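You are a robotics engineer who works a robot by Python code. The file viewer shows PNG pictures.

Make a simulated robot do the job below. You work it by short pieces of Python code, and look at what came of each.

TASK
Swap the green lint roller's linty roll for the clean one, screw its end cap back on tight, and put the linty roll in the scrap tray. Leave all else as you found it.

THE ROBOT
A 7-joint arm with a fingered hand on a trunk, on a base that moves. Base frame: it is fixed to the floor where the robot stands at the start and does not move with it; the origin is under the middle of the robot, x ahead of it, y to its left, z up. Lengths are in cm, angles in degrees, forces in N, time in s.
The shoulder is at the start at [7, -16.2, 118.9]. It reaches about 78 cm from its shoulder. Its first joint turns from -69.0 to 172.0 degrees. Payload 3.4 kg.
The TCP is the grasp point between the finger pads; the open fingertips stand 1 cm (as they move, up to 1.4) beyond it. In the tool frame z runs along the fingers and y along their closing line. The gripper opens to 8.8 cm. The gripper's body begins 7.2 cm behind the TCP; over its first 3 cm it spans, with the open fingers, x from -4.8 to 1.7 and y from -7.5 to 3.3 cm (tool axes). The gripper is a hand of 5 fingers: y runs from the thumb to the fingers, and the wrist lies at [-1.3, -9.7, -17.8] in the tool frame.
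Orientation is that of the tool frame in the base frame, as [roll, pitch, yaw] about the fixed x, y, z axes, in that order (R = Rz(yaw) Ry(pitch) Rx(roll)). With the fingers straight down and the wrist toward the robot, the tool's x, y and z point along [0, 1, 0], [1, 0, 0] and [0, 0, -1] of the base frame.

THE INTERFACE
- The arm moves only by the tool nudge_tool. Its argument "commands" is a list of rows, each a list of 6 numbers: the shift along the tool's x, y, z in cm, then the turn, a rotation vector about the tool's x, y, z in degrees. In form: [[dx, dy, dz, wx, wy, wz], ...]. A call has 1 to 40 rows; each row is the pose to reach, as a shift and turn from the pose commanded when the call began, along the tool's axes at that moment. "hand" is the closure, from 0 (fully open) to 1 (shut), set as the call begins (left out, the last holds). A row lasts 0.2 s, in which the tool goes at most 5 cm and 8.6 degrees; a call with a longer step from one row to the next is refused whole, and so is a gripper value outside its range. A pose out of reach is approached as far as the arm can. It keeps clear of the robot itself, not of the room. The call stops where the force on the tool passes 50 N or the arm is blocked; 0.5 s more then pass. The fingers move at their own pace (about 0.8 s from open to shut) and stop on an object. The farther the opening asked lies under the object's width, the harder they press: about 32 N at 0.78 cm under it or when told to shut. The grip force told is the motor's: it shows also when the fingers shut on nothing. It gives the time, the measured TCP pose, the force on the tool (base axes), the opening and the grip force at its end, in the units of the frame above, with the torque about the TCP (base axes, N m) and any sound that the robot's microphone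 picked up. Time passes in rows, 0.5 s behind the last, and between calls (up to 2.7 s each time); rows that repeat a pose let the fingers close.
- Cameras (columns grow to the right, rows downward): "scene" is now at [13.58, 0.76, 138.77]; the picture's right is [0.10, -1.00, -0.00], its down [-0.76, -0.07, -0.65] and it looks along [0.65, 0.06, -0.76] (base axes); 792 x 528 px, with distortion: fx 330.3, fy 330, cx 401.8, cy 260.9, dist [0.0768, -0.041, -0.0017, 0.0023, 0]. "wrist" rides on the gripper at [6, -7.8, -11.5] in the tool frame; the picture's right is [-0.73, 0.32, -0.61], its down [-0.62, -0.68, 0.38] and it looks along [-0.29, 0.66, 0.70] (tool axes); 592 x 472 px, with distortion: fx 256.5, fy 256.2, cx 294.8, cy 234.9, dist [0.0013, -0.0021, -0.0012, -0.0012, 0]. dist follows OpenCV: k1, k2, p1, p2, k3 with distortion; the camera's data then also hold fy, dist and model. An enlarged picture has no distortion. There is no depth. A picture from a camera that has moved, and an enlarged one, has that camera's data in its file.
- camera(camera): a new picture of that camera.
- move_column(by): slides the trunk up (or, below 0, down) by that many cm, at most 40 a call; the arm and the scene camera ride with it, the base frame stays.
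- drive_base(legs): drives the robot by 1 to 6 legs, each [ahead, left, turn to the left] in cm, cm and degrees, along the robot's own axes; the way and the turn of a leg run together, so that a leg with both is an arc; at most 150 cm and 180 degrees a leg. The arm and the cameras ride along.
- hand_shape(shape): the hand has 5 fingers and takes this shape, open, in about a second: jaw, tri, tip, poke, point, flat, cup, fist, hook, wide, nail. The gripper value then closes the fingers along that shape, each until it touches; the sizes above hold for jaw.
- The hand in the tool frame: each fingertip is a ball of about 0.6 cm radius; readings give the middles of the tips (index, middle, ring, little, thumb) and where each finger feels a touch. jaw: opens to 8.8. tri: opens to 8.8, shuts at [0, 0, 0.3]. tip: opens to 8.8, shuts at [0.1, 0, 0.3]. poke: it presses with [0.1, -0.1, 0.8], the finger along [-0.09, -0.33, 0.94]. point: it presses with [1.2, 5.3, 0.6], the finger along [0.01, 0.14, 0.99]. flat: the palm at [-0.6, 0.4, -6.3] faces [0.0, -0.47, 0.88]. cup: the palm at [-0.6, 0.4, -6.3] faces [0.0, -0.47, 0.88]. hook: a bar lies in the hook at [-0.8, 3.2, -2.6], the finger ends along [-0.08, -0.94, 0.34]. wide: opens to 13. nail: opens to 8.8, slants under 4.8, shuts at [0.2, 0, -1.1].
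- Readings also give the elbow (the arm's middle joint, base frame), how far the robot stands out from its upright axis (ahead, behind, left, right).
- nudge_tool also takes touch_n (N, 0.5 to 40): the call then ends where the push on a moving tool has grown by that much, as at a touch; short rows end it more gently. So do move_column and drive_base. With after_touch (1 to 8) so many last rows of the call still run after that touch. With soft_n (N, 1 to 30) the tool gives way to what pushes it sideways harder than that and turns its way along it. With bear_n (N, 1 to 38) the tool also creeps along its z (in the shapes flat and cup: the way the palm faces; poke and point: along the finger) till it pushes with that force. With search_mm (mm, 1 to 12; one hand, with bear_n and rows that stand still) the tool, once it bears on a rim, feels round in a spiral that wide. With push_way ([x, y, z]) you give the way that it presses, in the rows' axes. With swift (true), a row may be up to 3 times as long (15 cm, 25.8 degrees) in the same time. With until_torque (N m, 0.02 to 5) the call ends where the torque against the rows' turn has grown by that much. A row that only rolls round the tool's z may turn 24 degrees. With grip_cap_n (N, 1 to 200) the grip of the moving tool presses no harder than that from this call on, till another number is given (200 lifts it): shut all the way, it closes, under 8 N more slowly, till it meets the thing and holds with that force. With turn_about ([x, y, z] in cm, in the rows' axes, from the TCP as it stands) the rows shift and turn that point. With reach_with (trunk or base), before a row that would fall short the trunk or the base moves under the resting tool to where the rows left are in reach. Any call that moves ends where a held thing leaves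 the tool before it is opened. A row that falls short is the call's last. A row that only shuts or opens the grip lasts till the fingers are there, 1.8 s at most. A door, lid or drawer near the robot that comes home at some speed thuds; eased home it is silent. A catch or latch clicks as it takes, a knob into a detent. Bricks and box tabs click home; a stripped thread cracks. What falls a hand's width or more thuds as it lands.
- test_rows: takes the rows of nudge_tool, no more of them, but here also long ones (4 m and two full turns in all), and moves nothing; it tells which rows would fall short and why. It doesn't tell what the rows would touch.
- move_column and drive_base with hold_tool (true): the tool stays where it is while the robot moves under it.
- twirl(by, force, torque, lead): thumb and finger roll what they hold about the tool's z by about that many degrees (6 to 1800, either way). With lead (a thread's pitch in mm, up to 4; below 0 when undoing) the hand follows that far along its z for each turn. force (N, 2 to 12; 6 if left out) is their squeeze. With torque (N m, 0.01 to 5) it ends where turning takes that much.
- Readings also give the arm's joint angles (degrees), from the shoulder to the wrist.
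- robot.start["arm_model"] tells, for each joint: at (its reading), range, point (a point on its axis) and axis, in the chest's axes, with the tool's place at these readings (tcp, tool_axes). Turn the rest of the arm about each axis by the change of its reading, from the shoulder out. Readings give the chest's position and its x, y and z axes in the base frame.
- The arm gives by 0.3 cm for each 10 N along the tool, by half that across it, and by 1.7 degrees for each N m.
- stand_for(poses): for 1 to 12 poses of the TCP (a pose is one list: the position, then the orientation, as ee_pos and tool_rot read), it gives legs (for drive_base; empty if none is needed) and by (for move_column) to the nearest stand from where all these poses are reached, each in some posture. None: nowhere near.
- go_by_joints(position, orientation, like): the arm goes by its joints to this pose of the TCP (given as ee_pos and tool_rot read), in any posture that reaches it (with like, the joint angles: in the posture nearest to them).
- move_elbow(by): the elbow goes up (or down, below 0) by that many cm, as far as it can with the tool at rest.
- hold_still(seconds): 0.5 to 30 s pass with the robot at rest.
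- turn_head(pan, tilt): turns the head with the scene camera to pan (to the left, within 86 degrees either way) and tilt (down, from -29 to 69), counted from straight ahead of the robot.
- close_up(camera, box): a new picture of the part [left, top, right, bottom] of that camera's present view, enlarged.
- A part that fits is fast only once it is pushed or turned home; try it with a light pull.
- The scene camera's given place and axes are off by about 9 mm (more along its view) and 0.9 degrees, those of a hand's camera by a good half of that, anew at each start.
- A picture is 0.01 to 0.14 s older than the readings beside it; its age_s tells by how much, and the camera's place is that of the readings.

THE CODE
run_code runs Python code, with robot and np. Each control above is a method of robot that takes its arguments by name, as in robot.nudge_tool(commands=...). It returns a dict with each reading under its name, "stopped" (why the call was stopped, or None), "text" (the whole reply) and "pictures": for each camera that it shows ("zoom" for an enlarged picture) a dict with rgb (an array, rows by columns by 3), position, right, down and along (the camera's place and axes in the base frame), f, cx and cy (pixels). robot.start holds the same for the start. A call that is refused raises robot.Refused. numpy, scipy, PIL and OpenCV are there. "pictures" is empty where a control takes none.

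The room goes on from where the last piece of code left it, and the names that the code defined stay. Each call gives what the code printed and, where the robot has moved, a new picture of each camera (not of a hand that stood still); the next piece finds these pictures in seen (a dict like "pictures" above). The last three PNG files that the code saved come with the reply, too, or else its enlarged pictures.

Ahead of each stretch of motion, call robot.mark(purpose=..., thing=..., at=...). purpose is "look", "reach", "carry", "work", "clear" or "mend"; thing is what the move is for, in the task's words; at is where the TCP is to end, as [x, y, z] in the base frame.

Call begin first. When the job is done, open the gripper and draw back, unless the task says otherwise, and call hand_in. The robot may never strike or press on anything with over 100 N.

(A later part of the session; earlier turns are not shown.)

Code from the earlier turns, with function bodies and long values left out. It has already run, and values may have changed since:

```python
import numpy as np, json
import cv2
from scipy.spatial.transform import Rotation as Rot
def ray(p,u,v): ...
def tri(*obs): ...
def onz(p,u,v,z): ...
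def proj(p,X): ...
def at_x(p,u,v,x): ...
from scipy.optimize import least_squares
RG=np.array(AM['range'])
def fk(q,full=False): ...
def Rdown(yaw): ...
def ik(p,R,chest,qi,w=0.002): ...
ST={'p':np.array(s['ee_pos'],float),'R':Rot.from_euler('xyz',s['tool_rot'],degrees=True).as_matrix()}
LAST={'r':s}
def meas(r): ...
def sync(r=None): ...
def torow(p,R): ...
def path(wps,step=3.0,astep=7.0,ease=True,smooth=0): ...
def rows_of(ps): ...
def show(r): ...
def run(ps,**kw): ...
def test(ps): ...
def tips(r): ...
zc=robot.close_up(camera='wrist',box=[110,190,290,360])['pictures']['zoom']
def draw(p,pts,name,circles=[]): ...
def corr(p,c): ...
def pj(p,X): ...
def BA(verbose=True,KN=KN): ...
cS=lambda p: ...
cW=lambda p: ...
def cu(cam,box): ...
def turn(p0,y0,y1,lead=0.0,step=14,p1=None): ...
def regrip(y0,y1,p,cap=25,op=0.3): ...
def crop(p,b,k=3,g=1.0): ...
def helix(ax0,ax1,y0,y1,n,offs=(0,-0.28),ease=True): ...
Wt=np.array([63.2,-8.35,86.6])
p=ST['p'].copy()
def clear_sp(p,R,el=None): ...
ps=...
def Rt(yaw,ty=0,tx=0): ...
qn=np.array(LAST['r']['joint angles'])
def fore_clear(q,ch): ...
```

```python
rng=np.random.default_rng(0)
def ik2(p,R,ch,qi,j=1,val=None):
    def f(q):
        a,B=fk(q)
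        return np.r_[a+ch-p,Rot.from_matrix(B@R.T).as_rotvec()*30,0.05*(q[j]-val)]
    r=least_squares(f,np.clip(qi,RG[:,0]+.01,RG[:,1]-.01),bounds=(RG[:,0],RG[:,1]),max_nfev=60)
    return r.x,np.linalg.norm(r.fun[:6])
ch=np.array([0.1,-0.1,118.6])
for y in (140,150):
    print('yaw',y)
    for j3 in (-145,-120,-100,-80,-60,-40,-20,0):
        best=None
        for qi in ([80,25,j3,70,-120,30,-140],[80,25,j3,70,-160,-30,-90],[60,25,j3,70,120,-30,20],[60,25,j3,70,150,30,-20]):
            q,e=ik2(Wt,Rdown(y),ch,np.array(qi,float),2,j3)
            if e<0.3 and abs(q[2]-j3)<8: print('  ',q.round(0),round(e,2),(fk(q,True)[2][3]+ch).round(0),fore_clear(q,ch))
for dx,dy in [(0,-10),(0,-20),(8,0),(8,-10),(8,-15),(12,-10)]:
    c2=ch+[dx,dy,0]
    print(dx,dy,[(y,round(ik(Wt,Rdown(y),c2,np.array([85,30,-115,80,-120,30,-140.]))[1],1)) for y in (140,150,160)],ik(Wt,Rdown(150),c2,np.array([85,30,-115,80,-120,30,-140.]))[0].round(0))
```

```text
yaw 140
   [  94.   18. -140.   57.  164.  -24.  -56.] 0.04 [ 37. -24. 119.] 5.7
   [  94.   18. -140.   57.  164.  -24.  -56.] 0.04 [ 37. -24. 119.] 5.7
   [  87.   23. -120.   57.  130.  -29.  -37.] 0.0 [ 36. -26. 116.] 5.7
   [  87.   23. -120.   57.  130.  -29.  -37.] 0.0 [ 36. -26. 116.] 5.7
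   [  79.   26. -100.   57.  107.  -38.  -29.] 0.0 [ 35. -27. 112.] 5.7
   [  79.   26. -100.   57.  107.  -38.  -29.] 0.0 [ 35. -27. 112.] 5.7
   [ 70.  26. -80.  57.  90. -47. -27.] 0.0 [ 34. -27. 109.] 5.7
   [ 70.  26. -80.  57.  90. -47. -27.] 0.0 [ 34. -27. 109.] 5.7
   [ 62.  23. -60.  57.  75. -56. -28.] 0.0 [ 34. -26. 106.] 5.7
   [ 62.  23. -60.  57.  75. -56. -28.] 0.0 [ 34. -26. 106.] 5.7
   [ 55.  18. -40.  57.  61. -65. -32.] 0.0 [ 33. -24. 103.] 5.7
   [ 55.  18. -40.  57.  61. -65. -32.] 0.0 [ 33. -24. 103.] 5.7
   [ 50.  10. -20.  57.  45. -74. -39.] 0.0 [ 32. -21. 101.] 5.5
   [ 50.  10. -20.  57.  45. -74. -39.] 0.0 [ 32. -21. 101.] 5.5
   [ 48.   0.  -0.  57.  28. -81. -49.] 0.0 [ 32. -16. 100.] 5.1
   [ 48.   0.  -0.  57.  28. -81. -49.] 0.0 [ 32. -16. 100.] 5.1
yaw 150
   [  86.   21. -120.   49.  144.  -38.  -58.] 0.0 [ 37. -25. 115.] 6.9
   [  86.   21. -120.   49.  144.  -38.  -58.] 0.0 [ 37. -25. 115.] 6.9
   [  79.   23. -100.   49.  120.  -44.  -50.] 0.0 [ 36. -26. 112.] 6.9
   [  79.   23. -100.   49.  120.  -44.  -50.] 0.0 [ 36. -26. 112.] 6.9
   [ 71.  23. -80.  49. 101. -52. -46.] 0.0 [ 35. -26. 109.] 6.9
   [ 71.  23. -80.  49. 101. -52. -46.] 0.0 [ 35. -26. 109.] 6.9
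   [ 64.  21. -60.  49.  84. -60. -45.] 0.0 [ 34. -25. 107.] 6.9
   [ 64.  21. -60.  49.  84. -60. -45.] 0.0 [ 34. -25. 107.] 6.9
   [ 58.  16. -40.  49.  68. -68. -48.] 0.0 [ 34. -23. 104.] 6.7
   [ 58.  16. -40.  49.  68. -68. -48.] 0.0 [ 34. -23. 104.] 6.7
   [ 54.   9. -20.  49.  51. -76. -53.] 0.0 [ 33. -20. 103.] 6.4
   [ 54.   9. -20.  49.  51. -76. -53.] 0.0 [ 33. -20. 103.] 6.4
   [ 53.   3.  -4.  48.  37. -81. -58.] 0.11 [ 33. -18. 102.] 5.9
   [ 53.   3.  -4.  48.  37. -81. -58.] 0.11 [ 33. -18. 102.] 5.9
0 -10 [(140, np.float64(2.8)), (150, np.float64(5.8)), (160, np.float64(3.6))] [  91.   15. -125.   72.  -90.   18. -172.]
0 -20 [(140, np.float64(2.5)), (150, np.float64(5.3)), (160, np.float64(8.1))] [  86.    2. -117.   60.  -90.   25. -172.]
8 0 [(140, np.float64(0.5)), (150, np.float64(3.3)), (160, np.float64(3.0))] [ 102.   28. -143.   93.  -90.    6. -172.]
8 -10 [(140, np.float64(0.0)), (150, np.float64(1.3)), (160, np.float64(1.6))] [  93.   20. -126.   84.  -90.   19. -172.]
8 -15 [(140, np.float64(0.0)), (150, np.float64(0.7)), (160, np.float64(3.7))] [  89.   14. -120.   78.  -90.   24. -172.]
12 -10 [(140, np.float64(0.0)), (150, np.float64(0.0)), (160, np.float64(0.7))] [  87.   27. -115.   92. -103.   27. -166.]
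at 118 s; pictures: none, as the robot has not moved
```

```python
qf=np.array([86.,21,-120,49,144,-38,-58])
def sweep(P,ch,q,y0,sg):
    out=[]
    for y in range(y0,y0+sg*200,sg*10):
        q2,e=ik(np.array(P),Rdown(y),ch,q)
        if e>0.3: break
        q=q2;out.append((y,q.round(0)))
    return out
for h in (0,10):
  c2=ch+[0,0,h]
  for P in ([63.2,-8.35,86.6],[63.2,-8.35,111],[54.7,-5.7,111],[54.7,-5.7,101.5],[54.7,-5.7,98.4],[49.4,-15,79.1]):
    q,e=ik(np.array(P),Rdown(160),c2,np.array([86.,21,-100,60,110,-45,-50]))
    a=sweep(P,c2,q,160,1);b=sweep(P,c2,q,160,-1)
    print(h,P,round(e,1),b[-1] if b else None,a[-1] if a else None)
# present posture: greatest yaw at the clean roll
for h in (-10,-5,0,5,10):
  for tx in (-10,0,10):
    best=None
    q=np.array([85,25,-115,75,-120,40,-120.])
    for y in range(110,170,3):
        q2,e=ik(Wt,Rt(y,0,tx),ch+[0,0,h],q)
        if e>0.2: break
        q=q2;best=(y,q.round(0))
    print(h,tx,best)
```

```text
0 [63.2, -8.35, 86.6] 0.0 (20, array([  83.,   -3., -121.,   35.,   76.,  -81.,  116.])) (170, array([ 75.,   7., -88.,  12., 125., -70., -87.]))
0 [63.2, -8.35, 111] 0.0 (30, array([ 121.,   -2., -141.,   53.,  109.,  -81.,  100.])) (170, array([ 104.,   14., -108.,   29.,  143.,  -81.,  -68.]))
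0 [54.7, -5.7, 111] 0.0 (20, array([ 133.,   -4., -144.,   77.,  120.,  -81.,  122.])) (200, array([ 115.,   19., -125.,   55.,  162.,  -81.,  -88.]))
0 [54.7, -5.7, 101.5] 0.0 (10, array([ 120.,   -5., -144.,   74.,  115.,  -81.,  137.])) (210, array([ 102.,   18., -120.,   53.,  153.,  -81.,  -99.]))
0 [54.7, -5.7, 98.4] 0.0 (10, array([ 115.,   -4., -142.,   74.,  110.,  -81.,  141.])) (210, array([  95.,   20., -110.,   52.,  143.,  -81.,  -96.]))
0 [49.4, -15, 79.1] 0.0 (-30, array([  86.,    6., -140.,   61.,  108.,  -81.,  170.])) (240, array([  81.,   12., -147.,   38.,  163.,  -81., -149.]))
10 [63.2, -8.35, 86.6] 1.7 None None
10 [63.2, -8.35, 111] 0.0 (20, array([ 108.,   -4., -141.,   49.,  106.,  -81.,  114.])) (180, array([  95.,    9., -128.,   19.,  164.,  -81.,  -89.]))
10 [54.7, -5.7, 111] 0.0 (10, array([ 119.,   -5., -143.,   74.,  114.,  -81.,  138.])) (210, array([ 101.,   19., -118.,   53.,  151.,  -81.,  -98.]))
10 [54.7, -5.7, 101.5] 0.0 (0, array([ 104.,   -8., -145.,   64.,  113.,  -81.,  147.])) (220, array([  93.,    9., -135.,   40.,  164.,  -81., -119.]))
10 [54.7, -5.7, 98.4] 0.0 (0, array([  99.,   -7., -144.,   61.,  109.,  -81.,  148.])) (220, array([  89.,    7., -136.,   35.,  164.,  -81., -122.]))
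10 [49.4, -15, 79.1] 0.0 (120, array([  78.,   29., -147.,   81.,  157.,   19.,  -45.])) (200, array([  56.,   17.,  -88.,   21.,  123.,  -72., -122.]))
-10 -10 (128, array([  94.,   36., -110.,   80.,  -91.,   27., -170.]))
-10 0 (125, array([  93.,   31., -104.,   74.,  -90.,   42., -170.]))
-10 10 (122, array([  91.,   25.,  -98.,   64.,  -90.,   57., -172.]))
-5 -10 (128, array([  91.,   33., -116.,   77.,  -92.,   19., -169.]))
-5 0 (125, array([  88.,   30., -107.,   71.,  -91.,   36., -171.]))
-5 10 (119, array([  87.,   24., -102.,   62.,  -91.,   50., -168.]))
0 -10 (167, array([  82.,   10., -147.,   21., -162.,  -62., -101.]))
0 0 (125, array([  84.,   27., -111.,   66.,  -90.,   29., -172.]))
0 10 (119, array([  82.,   22., -103.,   57.,  -92.,   46., -170.]))
5 -10 (161, array([  73.,    7., -147.,   12., -159.,  -59., -100.]))
5 0 (122, array([  78.,   24., -112.,   60.,  -93.,   25., -169.]))
5 10 (116, array([  76.,   18., -103.,   50.,  -94.,   41., -170.]))
10 -10 (149, array([  69.,    8., -147.,   18., -153.,  -44., -100.]))
10 0 (119, array([  71.,   19., -111.,   50.,  -93.,   21., -170.]))
10 10 (113, array([  71.,   13., -106.,   39.,  -90.,   36., -172.]))
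at 118 s; pictures: none, as the robot has not moved
```

```python
Pa=np.array([58.5,9.5,106.5]);Pb=np.array([63.2,-8.35,106.5])
qa,e=ik(Pa,Rdown(100),ch,qn);print(qa.round(0),e)
qb,e=ik(Pb,Rdown(155),ch,np.array([100.,22,-110,55,140,-55,-50]));print(qb.round(0),e)
pts=np.array([[0,0,1],[2,6.2,0],[-4.8,6.2,0],[0,-5.7,0],[8,-8.5,-12],[-4.8,0,-3]])
for t in np.linspace(0,1,11):
    a,B,P=fk(qa+(qb-qa)*t,True);X=pts@B.T+a+ch
    print(round(t,1),(a+ch).round(0),'lowest',X[:,2].min().round(0),'wrist',(P[5]+ch).round(0),'elbow',(P[3]+ch).round(0))
```

```text
[ 103.    6.  -99.   77. -109.   69. -113.] 0.0003911278268406216
[ 105.   24. -113.   53.  138.  -58.  -48.] 6.117297800676705e-05
0.0 [ 59.  10. 106.] lowest 105.0 wrist [ 49.   7. 124.] elbow [ 37. -17. 125.]
0.1 [ 55.  14. 107.] lowest 103.0 wrist [ 51.   5. 124.] elbow [ 37. -18. 125.]
0.2 [ 54.  18. 111.] lowest 104.0 wrist [ 52.   3. 124.] elbow [ 37. -19. 125.]
0.3 [ 57.  19. 117.] lowest 110.0 wrist [ 54.   0. 124.] elbow [ 37. -20. 125.]
0.4 [ 63.  17. 123.] lowest 116.0 wrist [ 55.  -2. 124.] elbow [ 37. -21. 125.]
0.5 [ 70.  11. 125.] lowest 120.0 wrist [ 57.  -4. 124.] elbow [ 37. -22. 125.]
0.6 [ 75.   3. 123.] lowest 118.0 wrist [ 58.  -7. 124.] elbow [ 37. -23. 125.]
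0.7 [ 77.  -5. 118.] lowest 113.0 wrist [ 58. -10. 124.] elbow [ 36. -24. 125.]
0.8 [ 75.  -9. 112.] lowest 108.0 wrist [ 59. -12. 124.] elbow [ 36. -25. 125.]
0.9 [ 70. -10. 107.] lowest 105.0 wrist [ 60. -15. 124.] elbow [ 36. -26. 125.]
1.0 [ 63.  -8. 106.] lowest 105.0 wrist [ 60. -18. 124.] elbow [ 36. -27. 125.]
at 118 s; pictures: none, as the robot has not moved
```

```python
p=ST['p'].copy()
robot.mark(purpose='clear',thing='linty roll',at=list(Pa))
ps=[(p,ST['R'])]+[(p+[0,0,d],Rdown(95)) for d in (0.8,2.4,5.0)]+[(p+(Pa-p)*[t,t,0]+[0,0,5+(Pa[2]-p[2]-5)*t],Rdown(95+5*t)) for t in (0.25,0.5,0.72,0.9,1.0)]
r=run(ps,hand=0.14)
if not r['stopped']:
    robot.mark(purpose='reach',thing='clean roll',at=[63.2,-8.35,86.6])
    r=robot.go_by_joints(position=[float(x) for x in Pb],orientation=[180,0,155],like=[float(x) for x in qb]);LAST['r']=r;show(r)
    ST['p'],ST['R']=Pb.copy(),Rdown(155)
    if r['stopped']: sync(r)
za17=cu('wrist',[100,190,370,420]);zb17=cu('scene',[310,190,520,340])
```

```text
{'stopped': None, 't': 120.8, 'ee_pos': [58.65, 9.36, 106.51], 'tool_rot': [179.8, 0.0, 100.0], 'force': [0.6, 0.2, 1.0], 'moment': [-0.02, 0.01, -0.02], 'opening': 7.45, 'finger_force': 0.1, 'fingertips': [[0.74, 4.4, 0.28], [-0.71, 4.39, 0.27], [-2.05, -0.56, -4.69], [-2.98, -0.71, -5.2], [0.02, -4.49, 0.15]], 'joint angles': [104.3, 6.5, -99.6, 77.4, -108.3, 68.3, -112.9], 'elbow': [37.34, -17.02, 125.73], 'chest position': [0.08, -0.06, 118.41]}
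{"joints allow a turn about the tool's z of": [50.0, -40.0]}
{'stopped': None, 't': 125.7, 'ee_pos': [63.14, -8.42, 106.47], 'tool_rot': [180.0, -0.3, 155.0], 'force': [0.4, -0.7, 0.8], 'moment': [-0.02, 0.0, -0.03], 'opening': 7.45, 'finger_force': 0.0, 'fingertips': [[0.74, 4.4, 0.28], [-0.71, 4.39, 0.27], [-2.05, -0.56, -4.69], [-2.98, -0.71, -5.2], [0.03, -4.33, 0.15]], 'joint angles': [102.3, 25.2, -104.2, 53.5, 129.3, -61.5, -44.6], 'elbow': [35.53, -26.82, 123.89], 'chest position': [0.22, -0.17, 118.41]}
at 126 s; pictures: scene, wrist, 147_zoom.png, 148_zoom.png
```

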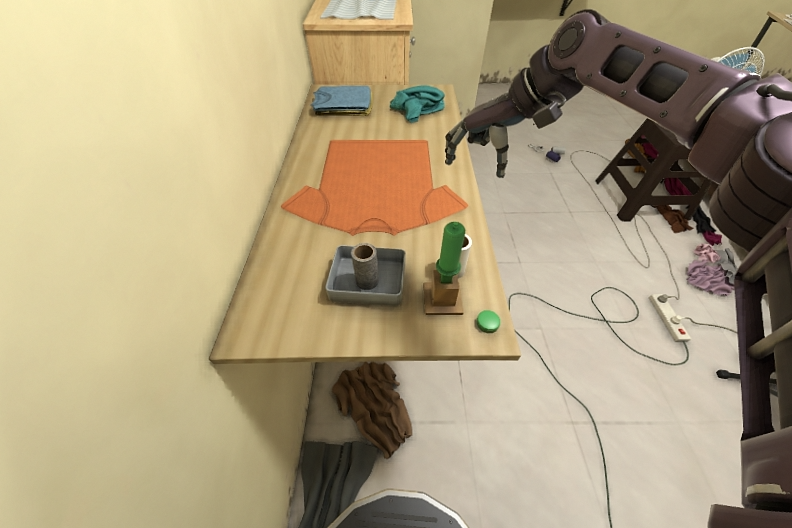

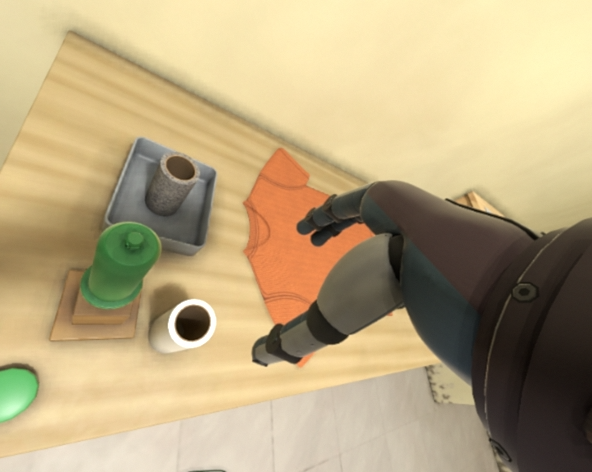

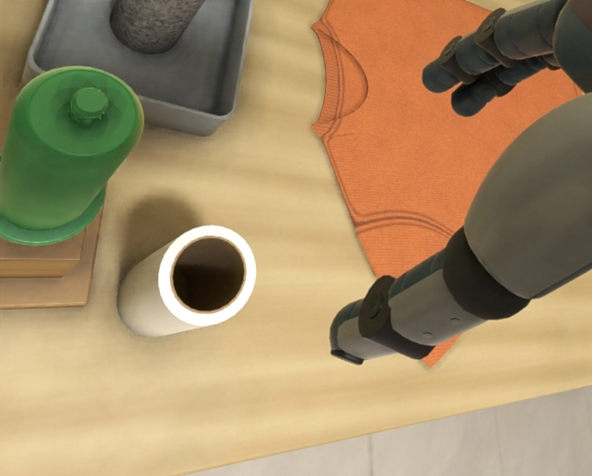

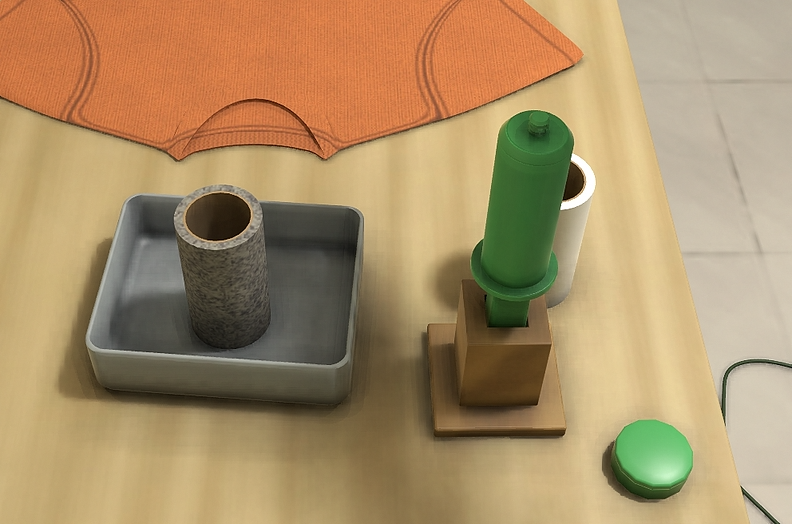

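```python
print('white',onz(cW(za17),208,275,87.9),tri((cW(za17),208,275),(cW(zc),198,116)))
zs=cu('wrist',[85,205,185,285]);zt=cu('scene',[430,210,480,243])
Wc=np.array([63.22,-8.36,86.5]);Wg=Wc+Rdown(155)@np.array([0,0.25,0])
ps=path([(Wg+[0,0,12],Rdown(155)),(Wg,Rdown(155))],step=3)
ps2=[(Wg+[0,0,d],Rdown(155)) for d in (3,7,11,15,19,23,25)]+[(np.array([60,-7.4,111.5]),Rdown(157)),(np.array([57,-6.4,111.5]),Rdown(160)),(np.array([54.7,-5.7,111.5]),Rdown(160))]+[(np.array([54.7,-5.7,111.5-13*t]),Rdown(160-40*t)) for t in np.linspace(0,1,6)[1:]]
test(ps+ps2)
```

```text
white [63.12 -8.56 87.9 ] (array([63.27, -8.49, 87.46]), [0.02, 0.02])
every row is in reach
fingertips at the last pose, as now bent (base frame): [[58.2, -2.9, 98.2], [58.9, -4.1, 98.2], [55.2, -7.8, 103.2], [55.6, -8.6, 103.7], [50.9, -7.9, 98.3]]
at 126 s; pictures: scene, wrist, 150_zoom.png, 151_zoom.png
```

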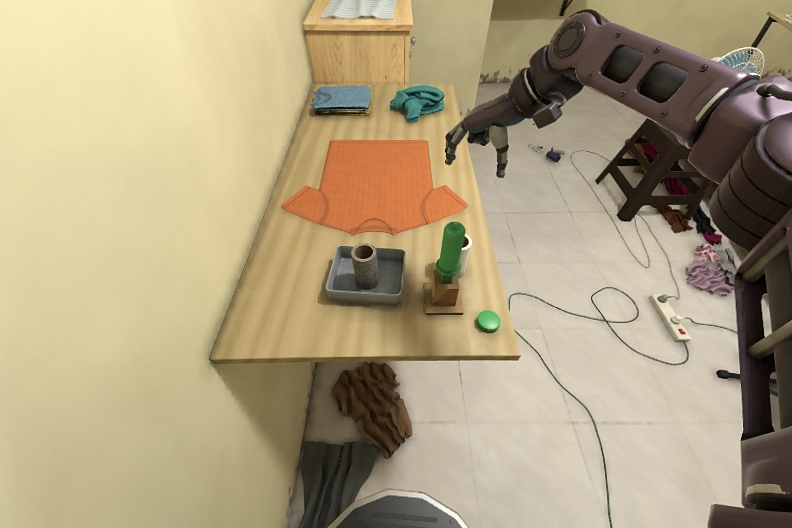

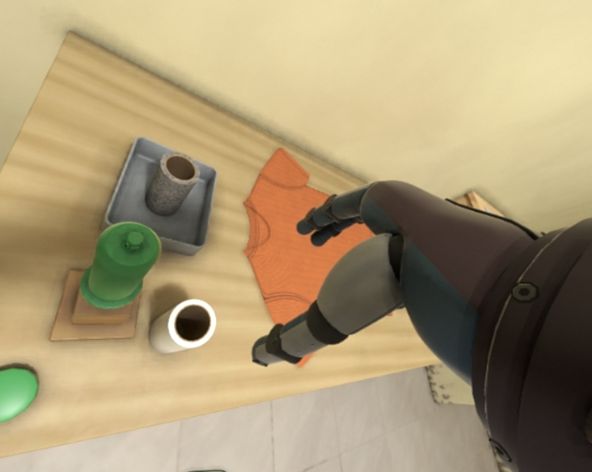

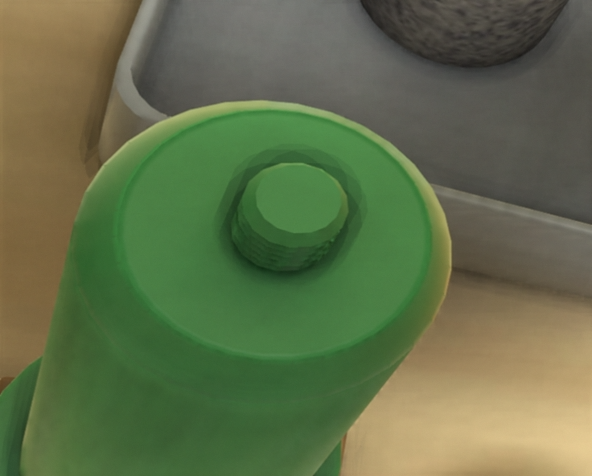

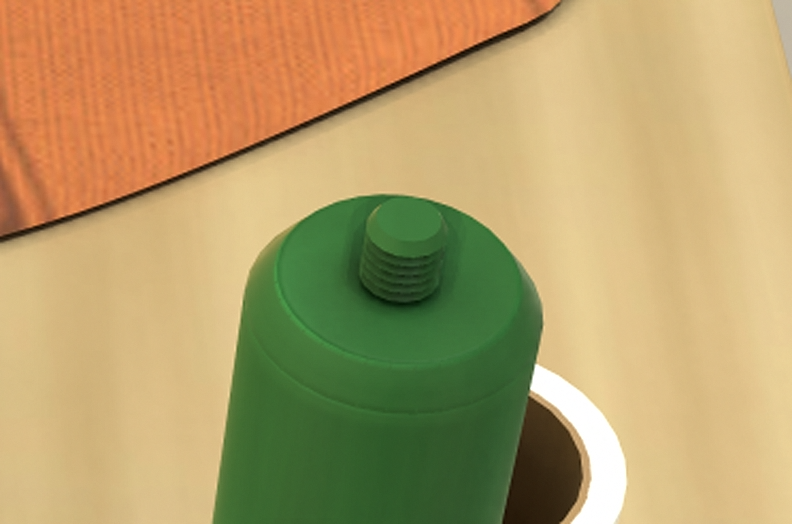

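```python
print('stud top',tri((cW(zs),299,199),(cS(zt),408,219)),'spindle top',tri((cW(zs),276,236),(cS(zt),398,281)))
Wc=np.array([63.22,-8.42,86.5]);Wg=Wc+Rdown(155)@np.array([0,0.22,0])
ps=path([(Wg+[0,0,12],Rdown(155)),(Wg+[0,0,2.5],Rdown(155))],step=3)[:-1]+[(Wg+[0,0,d],Rdown(155)) for d in (2.0,0.8,0)]
r=run(ps)
za18=cu('wrist',[170,190,370,390]);zb18=cu('scene',[410,180,560,330])
T=tips(r);draw(cW(za18),T,'a.png',[((63.22,-8.42,87.9),2.6),((63.22,-8.42,78),2.6)]);draw(cS(zb18),T,'b.png',[((63.22,-8.42,87.9),2.6)])
```

```text
stud top (array([ 54.75,  -5.69, 100.85]), [0.03, 0.03]) spindle top (array([54.71, -5.73, 99.82]), [0.06, 0.06])
{'stopped': None, 't': 128.7, 'ee_pos': [63.26, -8.15, 86.65], 'tool_rot': [180.0, -0.2, 155.0], 'force': [0.1, 0.0, 0.5], 'moment': [-0.02, -0.02, 0.01], 'opening': 7.45, 'finger_force': 0.0, 'fingertips': [[0.74, 4.4, 0.28], [-0.71, 4.39, 0.27], [-2.05, -0.56, -4.69], [-2.98, -0.71, -5.2], [0.03, -4.33, 0.15]], 'joint angles': [78.6, 20.4, -100.9, 42.5, 126.7, -48.3, -59.6], 'elbow': [36.14, -24.11, 112.57], 'chest position': [0.08, -0.14, 118.7]}
{"joints allow a turn about the tool's z of": [20.0, -10.0]}
at 129 s; pictures: scene, wrist, a.png, b.png
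```

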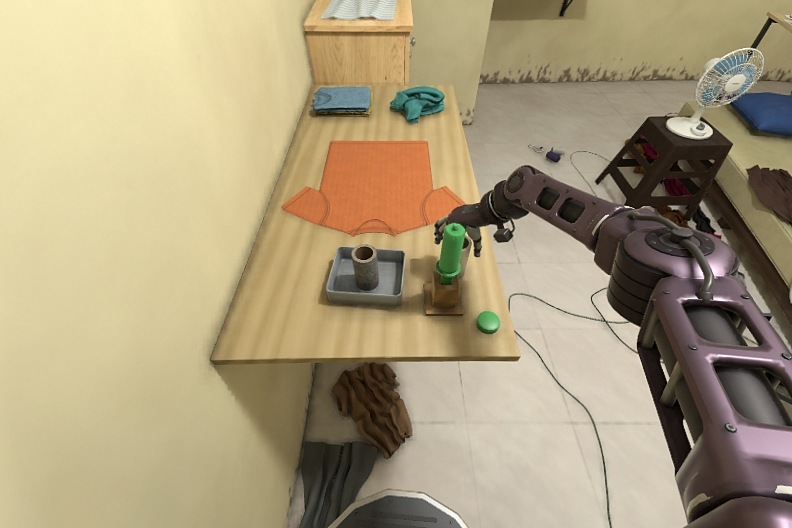

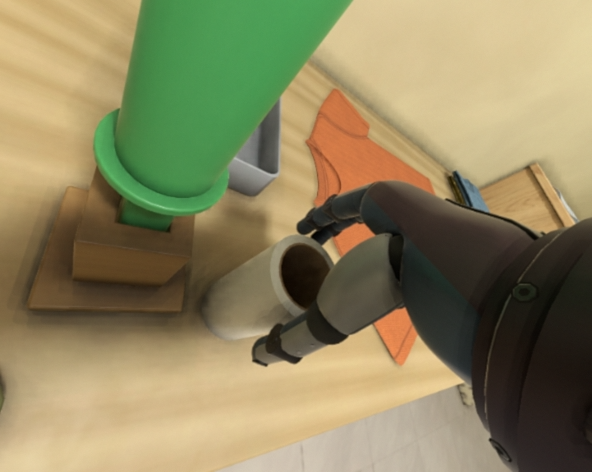

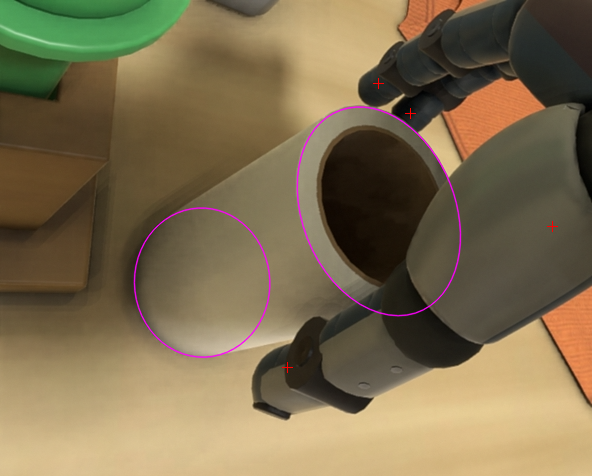

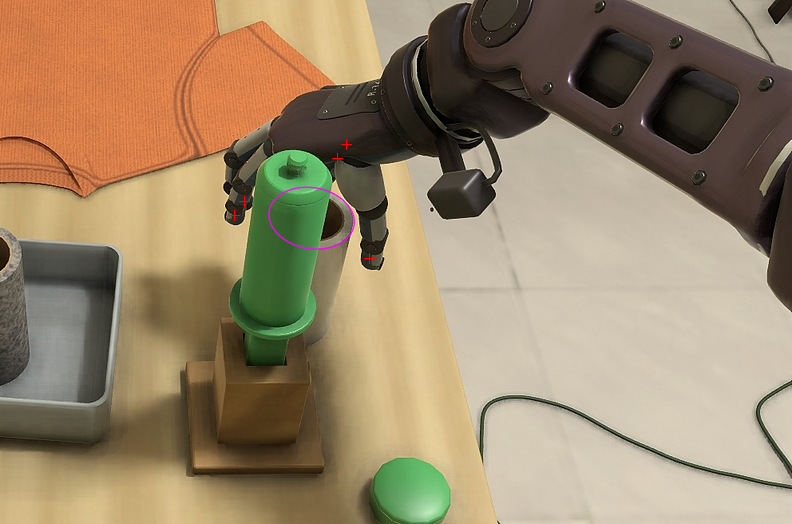

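```python
robot.mark(purpose='carry',thing='clean roll',at=[54.8,-5.5,98.4])
p=ST['p'].copy()
r=run([(p,ST['R'])],hand=1.0,grip_cap_n=12)
za19=cu('wrist',[170,190,370,390])
SP=np.array([54.72,-5.71])
Rg=Rdown(170);Pg=np.r_[SP,110.3]+Rg@np.array([0,0.28,0])
ps=path([(p+[0,0,22.5],Rdown(155)),(np.array([61.5,-7.7,111.4]),Rdown(158)),(Pg+[0.8,-0.3,0.9],Rdown(169)),(Pg,Rg)],step=2.8,smooth=1)
print(np.array([q for q,_ in ps]).round(1))
test(ps)
```

```text
{'stopped': None, 't': 130.6, 'ee_pos': [63.26, -8.15, 86.62], 'tool_rot': [180.0, -0.2, 155.0], 'force': [1.2, -0.3, -0.2], 'moment': [0.06, -0.02, -0.01], 'opening': 4.2, 'finger_force': 12.4, 'fingertips': [[0.77, 2.64, 0.33], [-0.72, 2.49, 0.29], [-2.07, -0.64, -4.99], [-3.06, -0.73, -5.56], [0.02, -2.86, 0.14]], 'joint angles': [78.6, 20.4, -100.9, 42.5, 126.7, -48.3, -59.6], 'elbow': [36.14, -24.11, 112.57], 'chest position': [0.09, -0.14, 118.7]}
{'mean force': [-0.06, 0.01, 0.1], 'touch': [[0.64, 2.34, 0.36], [-0.57, 2.29, 0.33], None, None, [0.0, -2.54, 0.2]], "joints allow a turn about the tool's z of": [20.0, -10.0]}
[[ 63.3  -8.2  87.7]
 [ 63.3  -8.2  89.6]
 [ 63.3  -8.2  92.1]
 [ 63.3  -8.2  94.8]
 [ 63.3  -8.2  97.6]
 [ 63.3  -8.2 100.3]
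 [ 63.3  -8.2 103. ]
 [ 63.3  -8.2 105.8]
 [ 63.   -8.1 108.4]
 [ 61.8  -7.8 110.3]
 [ 59.6  -7.1 111.2]
 [ 57.3  -6.3 111.2]
 [ 55.7  -5.8 110.9]
 [ 54.8  -5.4 110.3]]
every row is in reach
fingertips at the last pose, as now bent (base frame): [[54.5, -2.8, 110.0], [55.9, -3.0, 110.0], [56.7, -6.4, 115.3], [57.6, -6.6, 115.8], [54.3, -8.3, 110.1]]
at 131 s; pictures: scene, wrist, 159_zoom.png
```

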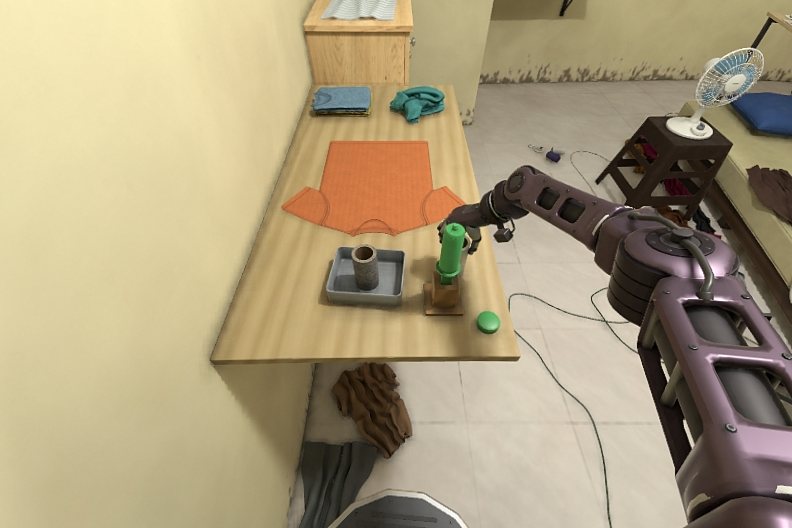

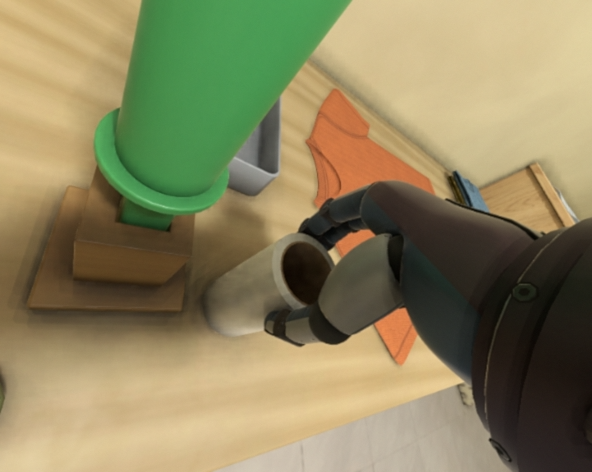

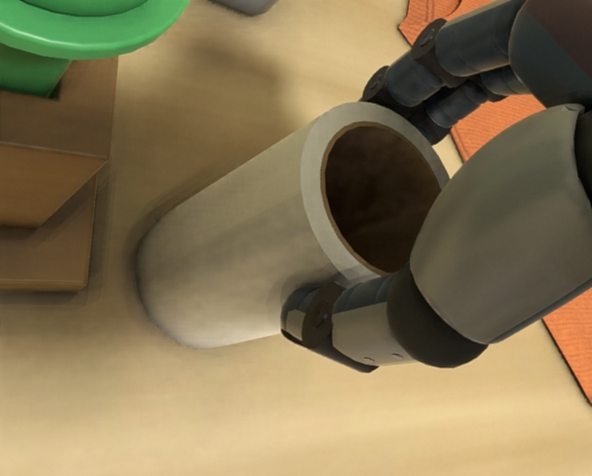

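```python
Pg=np.r_[SP,110.3]+Rg@np.array([0,0.15,0])
ps=path([(p+[0,0,22.5],Rdown(155)),(np.array([61.5,-7.7,111.4]),Rdown(158)),(Pg+[0.8,-0.3,0.9],Rdown(169)),(Pg,Rg)],step=2.6,smooth=1)
r=run(ps)
za20=cu('wrist',[150,200,360,380]);zb20=cu('scene',[415,140,515,290])
```

```text
{'stopped': None, 't': 134.1, 'ee_pos': [54.82, -5.67, 110.19], 'tool_rot': [-179.9, -0.1, 170.0], 'force': [0.1, -0.5, -0.3], 'moment': [0.02, 0.02, -0.01], 'opening': 4.14, 'finger_force': 12.4, 'fingertips': [[0.7, 2.6, 0.36], [-0.82, 2.63, 0.31], [-2.04, -0.4, -5.54], [-3.1, -0.42, -5.89], [0.02, -2.86, 0.14]], 'joint angles': [108.8, 33.3, -102.6, 77.2, 130.0, -63.0, -43.2], 'elbow': [33.23, -30.61, 126.64], 'chest position': [0.17, -0.21, 118.52]}
{'touch': [[0.71, 2.33, 0.34], [-0.65, 2.2, 0.29], None, None, [0.01, -2.43, 0.25]], "joints allow a turn about the tool's z of": [150.0, -20.0]}
at 134 s; pictures: scene, wrist, 163_zoom.png, 164_zoom.png
```

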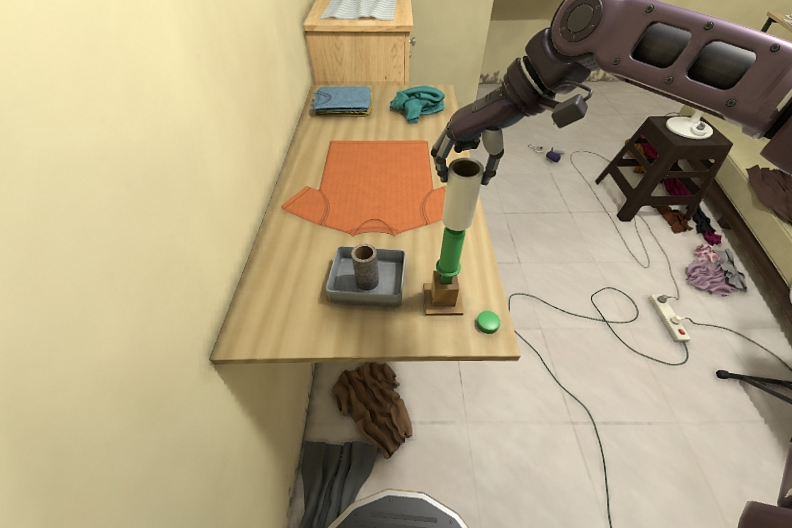

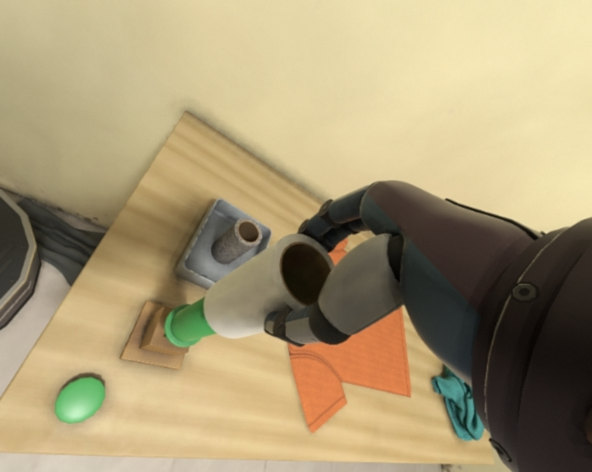

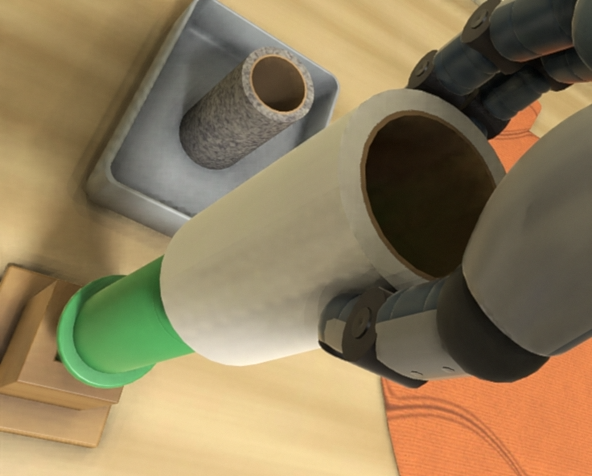

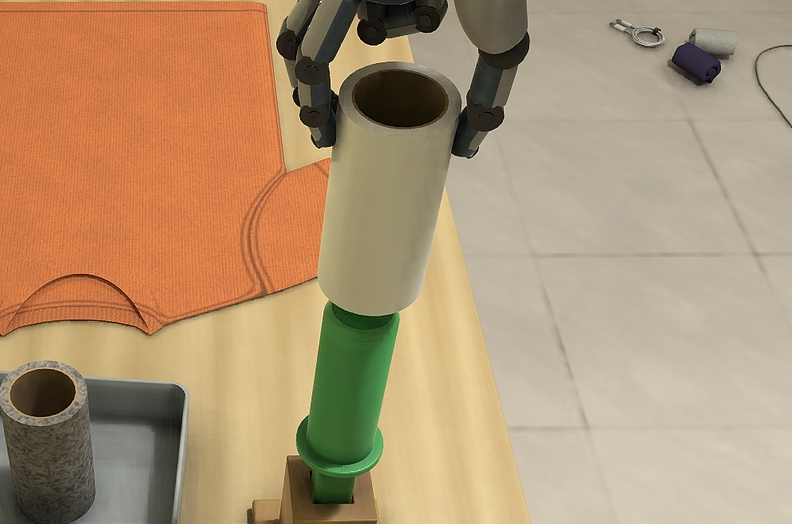

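```python
zw=cu('wrist',[160,270,260,360]);zq=cu('scene',[420,205,495,285])
zb_=meas(LAST['r'])[0][2]-8.62
circ=[((SP[0],SP[1],zb_),2.56),((SP[0],SP[1],zb_+9.9),2.56),((SP[0],SP[1],99.2),1.85),((SP[0],SP[1],96),1.85),((SP[0],SP[1],89.65),1.85),((SP[0],SP[1],89.65),2.5)]
draw(cW(zw),[],'a.png',circ);draw(cS(zq),[],'b.png',circ);draw(cW(za20),[],'c.png',circ)
```

```text
at 134 s; pictures: a.png, b.png, c.png
```

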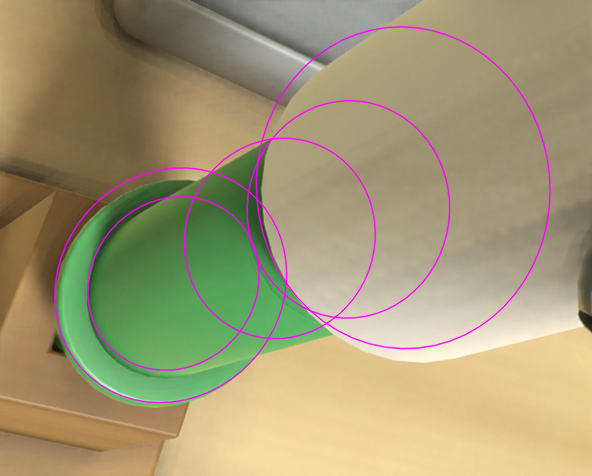

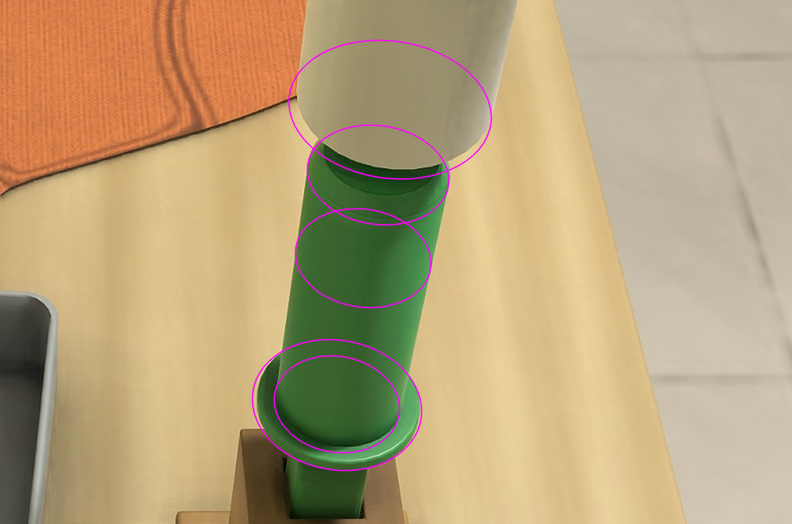

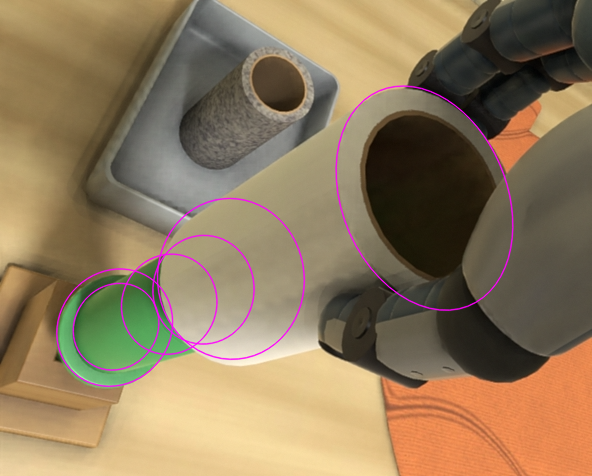

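```python
def refine(p,a,b,w=7,n=15):
    im=cv2.GaussianBlur(p['rgb'].astype(np.float32),(0,0),1.0);a=np.array(a,float);b=np.array(b,float)
    t=(b-a)/np.linalg.norm(b-a);nn=np.array([-t[1],t[0]]);ss=np.arange(-w,w+.01,.25);P=[]
    for u in np.linspace(0,1,n):
        c=a+(b-a)*u;xy=c+ss[:,None]*nn
        v=cv2.remap(im,xy[:,0].astype(np.float32)[None],xy[:,1].astype(np.float32)[None],cv2.INTER_LINEAR)[0]
        g=np.linalg.norm(v[4:]-v[:-4],axis=1);P.append((u,ss[2:-2][g.argmax()]))
    P=np.array(P);k=np.polyfit(P[:,0],P[:,1],1);ok=abs(np.polyval(k,P[:,0])-P[:,1])<1.5
    if ok.sum()>4:k=np.polyfit(P[ok,0],P[ok,1],1)
    return a+nn*np.polyval(k,0),b+nn*np.polyval(k,1)
def midplane(p,e1,e2):
    N=[]
    for e in (e1,e2):
        a,b=refine(p,*e);o,d1=ray(p,*a);_,d2=ray(p,*b);n=np.cross(d1,d2);N.append(n/np.linalg.norm(n))
    if N[0]@N[1]<0:N[1]=-N[1]
    n=N[0]+N[1];return n/np.linalg.norm(n),o,N
def axis_at(m1,m2,z):
    Aq=np.array([m1[0],m2[0],[0,0,1]]);X=np.linalg.solve(Aq,[m1[0]@m1[1],m2[0]@m2[1],z])
    return X.round(2),[round(abs(float(m[2][0]@(X-m[1]))),2) for m in (m1,m2)]
rw=midplane(cW(za20),((205,211),(320,130)),((255,363),(315,348)));rs=midplane(cS(zb20),((320,255),(331,160)),((423,285),(449,170)))
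sw=midplane(cW(zw),((203,177),(264,144)),((255,353),(325,336)));ss_=midplane(cS(zq),((306,180),(283,340)),((446,200),(412,365)))
for z in (101.6,105,108): print('roll',axis_at(rw,rs,z))
for z in (92,96,99.5): print('spindle',axis_at(sw,ss_,z))
```

```text
roll (array([ 54.96,  -5.81, 101.6 ]), [2.61, 2.49])
roll (array([ 54.91,  -5.77, 105.  ]), [2.61, 2.49])
roll (array([ 54.86,  -5.74, 108.  ]), [2.61, 2.48])
spindle (array([54.88, -5.76, 92.  ]), [1.88, 1.85])
spindle (array([54.88, -5.75, 96.  ]), [1.88, 1.85])
spindle (array([54.88, -5.74, 99.5 ]), [1.88, 1.85])
at 134 s; pictures: none, as the robot has not moved
```

```python
p=ST['p'].copy();print(p)
p1=p+[-0.05,0.05,0]
ps=[(p1-[0,0,d],Rdown(170)) for d in (0.4,0.9,1.4,1.9,2.4,2.9,3.4)]
r=run(ps,touch_n=4)
if not r['stopped']:
    a0=ST['p']+ST['R']@np.array([0,-0.1,0]);a1=a0+[0.08,-0.04,0];a1[2]=99.0
    ps=helix(a0,a1,170,125,12,offs=(0,-0.1));ps+=[ps[-1]]
    r=run(ps,touch_n=7)
za21=cu('wrist',[170,190,370,390]);zb21=cu('scene',[405,180,505,320])
```

```text
[ 54.74604723  -5.56227884 110.3       ]
{'stopped': None, 't': 135.9, 'ee_pos': [54.83, -5.9, 107.09], 'tool_rot': [-179.9, -0.2, 170.0], 'force': [-0.2, -0.2, -0.6], 'moment': [0.02, -0.05, 0.02], 'opening': 4.11, 'finger_force': 11.5, 'fingertips': [[0.7, 2.6, 0.36], [-0.66, 2.65, 0.33], [-2.04, -0.4, -5.54], [-3.1, -0.42, -5.89], [0.02, -2.86, 0.14]], 'joint angles': [106.6, 33.7, -105.1, 79.1, 129.5, -58.8, -44.4], 'elbow': [33.38, -30.72, 125.68], 'chest position': [0.2, -0.12, 118.44]}
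{'touch': [[0.69, 2.21, 0.43], [-0.48, 2.24, 0.35], None, None, [-0.05, -2.46, 0.23]], "joints allow a turn about the tool's z of": [150.0, -30.0]}
{'stopped': "stopped in row 5: the force on the tool changed by as much as was asked; the commanded pose now lies on the row's line, as far along as the tool got", 't': 137.6, 'ee_pos': [54.71, -5.56, 105.23], 'tool_rot': [179.6, -0.1, 159.9], 'force': [-0.7, 0.2, -1.5], 'moment': [-0.01, 0.0, -0.01], 'opening': 4.13, 'finger_force': 11.9, 'fingertips': [[0.7, 2.6, 0.36], [-0.66, 2.65, 0.33], [-2.04, -0.4, -5.54], [-3.1, -0.42, -5.89], [0.02, -2.86, 0.14]], 'joint angles': [108.5, 35.6, -110.6, 85.9, 124.6, -48.4, -31.7], 'elbow': [32.59, -31.77, 125.82], 'chest position': [0.13, -0.12, 118.51]}
{'touch': [[0.68, 2.19, 0.37], [-0.44, 2.18, 0.36], None, None, [0.03, -2.54, 0.22]], "joints allow a turn about the tool's z of": [150.0, -40.0], 'stopped in row 5': "the force on the tool changed by as much as was asked; the commanded pose now lies on the row's line, as far along as the tool got"}
at 138 s; pictures: scene, wrist, 170_zoom.png, 171_zoom.png
```

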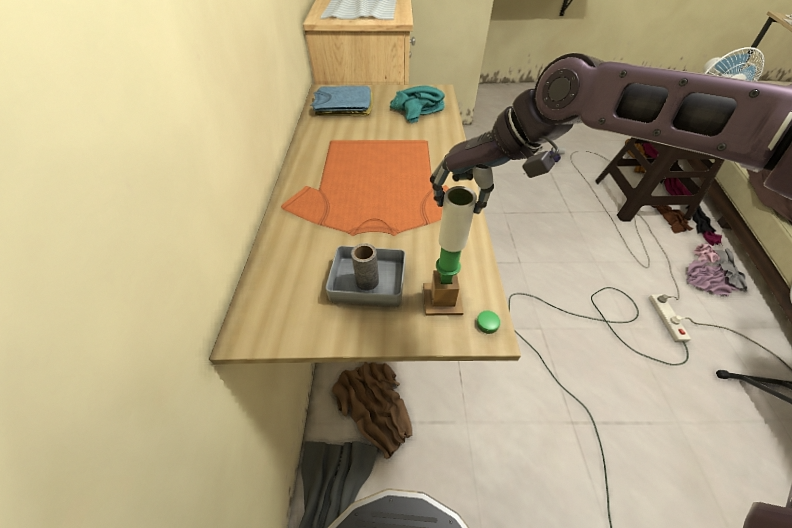

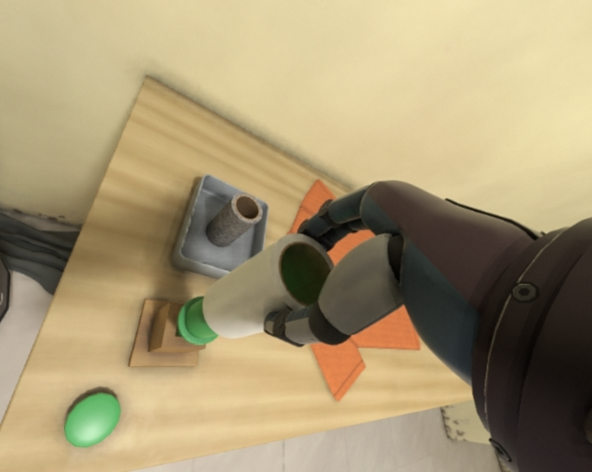

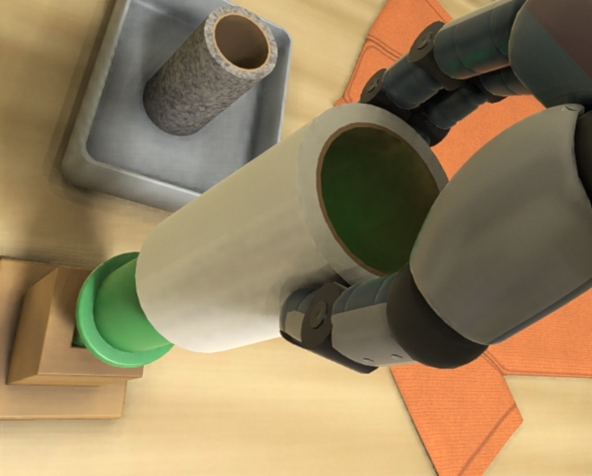

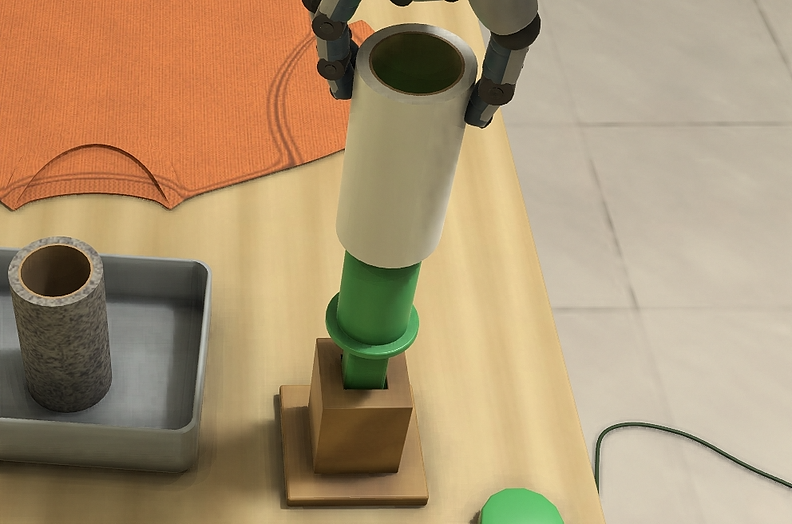

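```python
p=ST['p'].copy();R=Rdown(160)
ps=[(p+np.array([0.07,-0.1,0])*min(1,d/1.5)-[0,0,d],R) for d in np.arange(0.4,7.7,0.45)]
r=run(ps,touch_n=8)
print(r['text'])
za21=cu('wrist',[170,190,370,390]);zb21=cu('scene',[405,180,505,320])
```

```text
{'stopped': "stopped in row 17: the force on the tool changed by as much as was asked; the commanded pose now lies on the row's line, as far along as the tool got", 't': 141.7, 'ee_pos': [54.87, -5.69, 98.33], 'tool_rot': [180.0, 0.2, 159.8], 'force': [0.0, -0.1, 1.6], 'moment': [-0.01, 0.02, 0.02], 'opening': 4.13, 'finger_force': 12.3, 'fingertips': [[0.7, 2.6, 0.36], [-0.78, 2.66, 0.18], [-2.04, -0.4, -5.54], [-3.1, -0.42, -5.89], [0.06, -2.92, 0.18]], 'joint angles': [100.3, 35.5, -111.3, 86.1, 119.1, -42.3, -32.7], 'elbow': [33.45, -32.15, 122.51], 'chest position': [0.08, -0.11, 118.51]}
{'touch': [[0.7, 2.31, 0.42], [-0.61, 2.18, 0.13], None, None, [0.09, -2.5, 0.22]], "joints allow a turn about the tool's z of": [20.0, -50.0], 'stopped in row 17': "the force on the tool changed by as much as was asked; the commanded pose now lies on the row's line, as far along as the tool got"}
t: 141.7
ee_pos: [54.87, -5.69, 98.33]
tool_rot: [180.0, 0.2, 159.8]
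force: [0.0, -0.1, 1.6]
moment: [-0.01, 0.02, 0.02]
opening: 4.13
finger_force: 12.3
shape: tri
fingertips: [[0.7, 2.6, 0.36], [-0.78, 2.66, 0.18], [-2.04, -0.4, -5.54], [-3.1, -0.42, -5.89], [0.06, -2.92, 0.18]]
touch: [[0.7, 2.31, 0.42], [-0.61, 2.18, 0.13], -, -, [0.09, -2.5, 0.22]]
joint angles: [100.3, 35.5, -111.3, 86.1, 119.1, -42.3, -32.7]
elbow: [33.45, -32.15, 122.51]
joints allow a turn about the tool's z of: [20.0, -50.0]
trunk travel left (down, up): [-67.1, 26.9]
robot x, y, heading: [-0.07, -0.19, 0.0]
stands out: [60.4, 26.1, 26.1, 39.6]
chest position: [0.08, -0.11, 118.51]
chest axes: [[1.0, 0.0, -0.0007], [0.0, 1.0, 0.0014], [0.0007, -0.0014, 1.0]]
head pan, tilt: [5.5, 49.6]
stopped in row 17: the force on the tool changed by as much as was asked; the commanded pose now lies on the row's line, as far along as the tool got
at 142 s; pictures: scene, wrist, 174_zoom.png, 175_zoom.png
```

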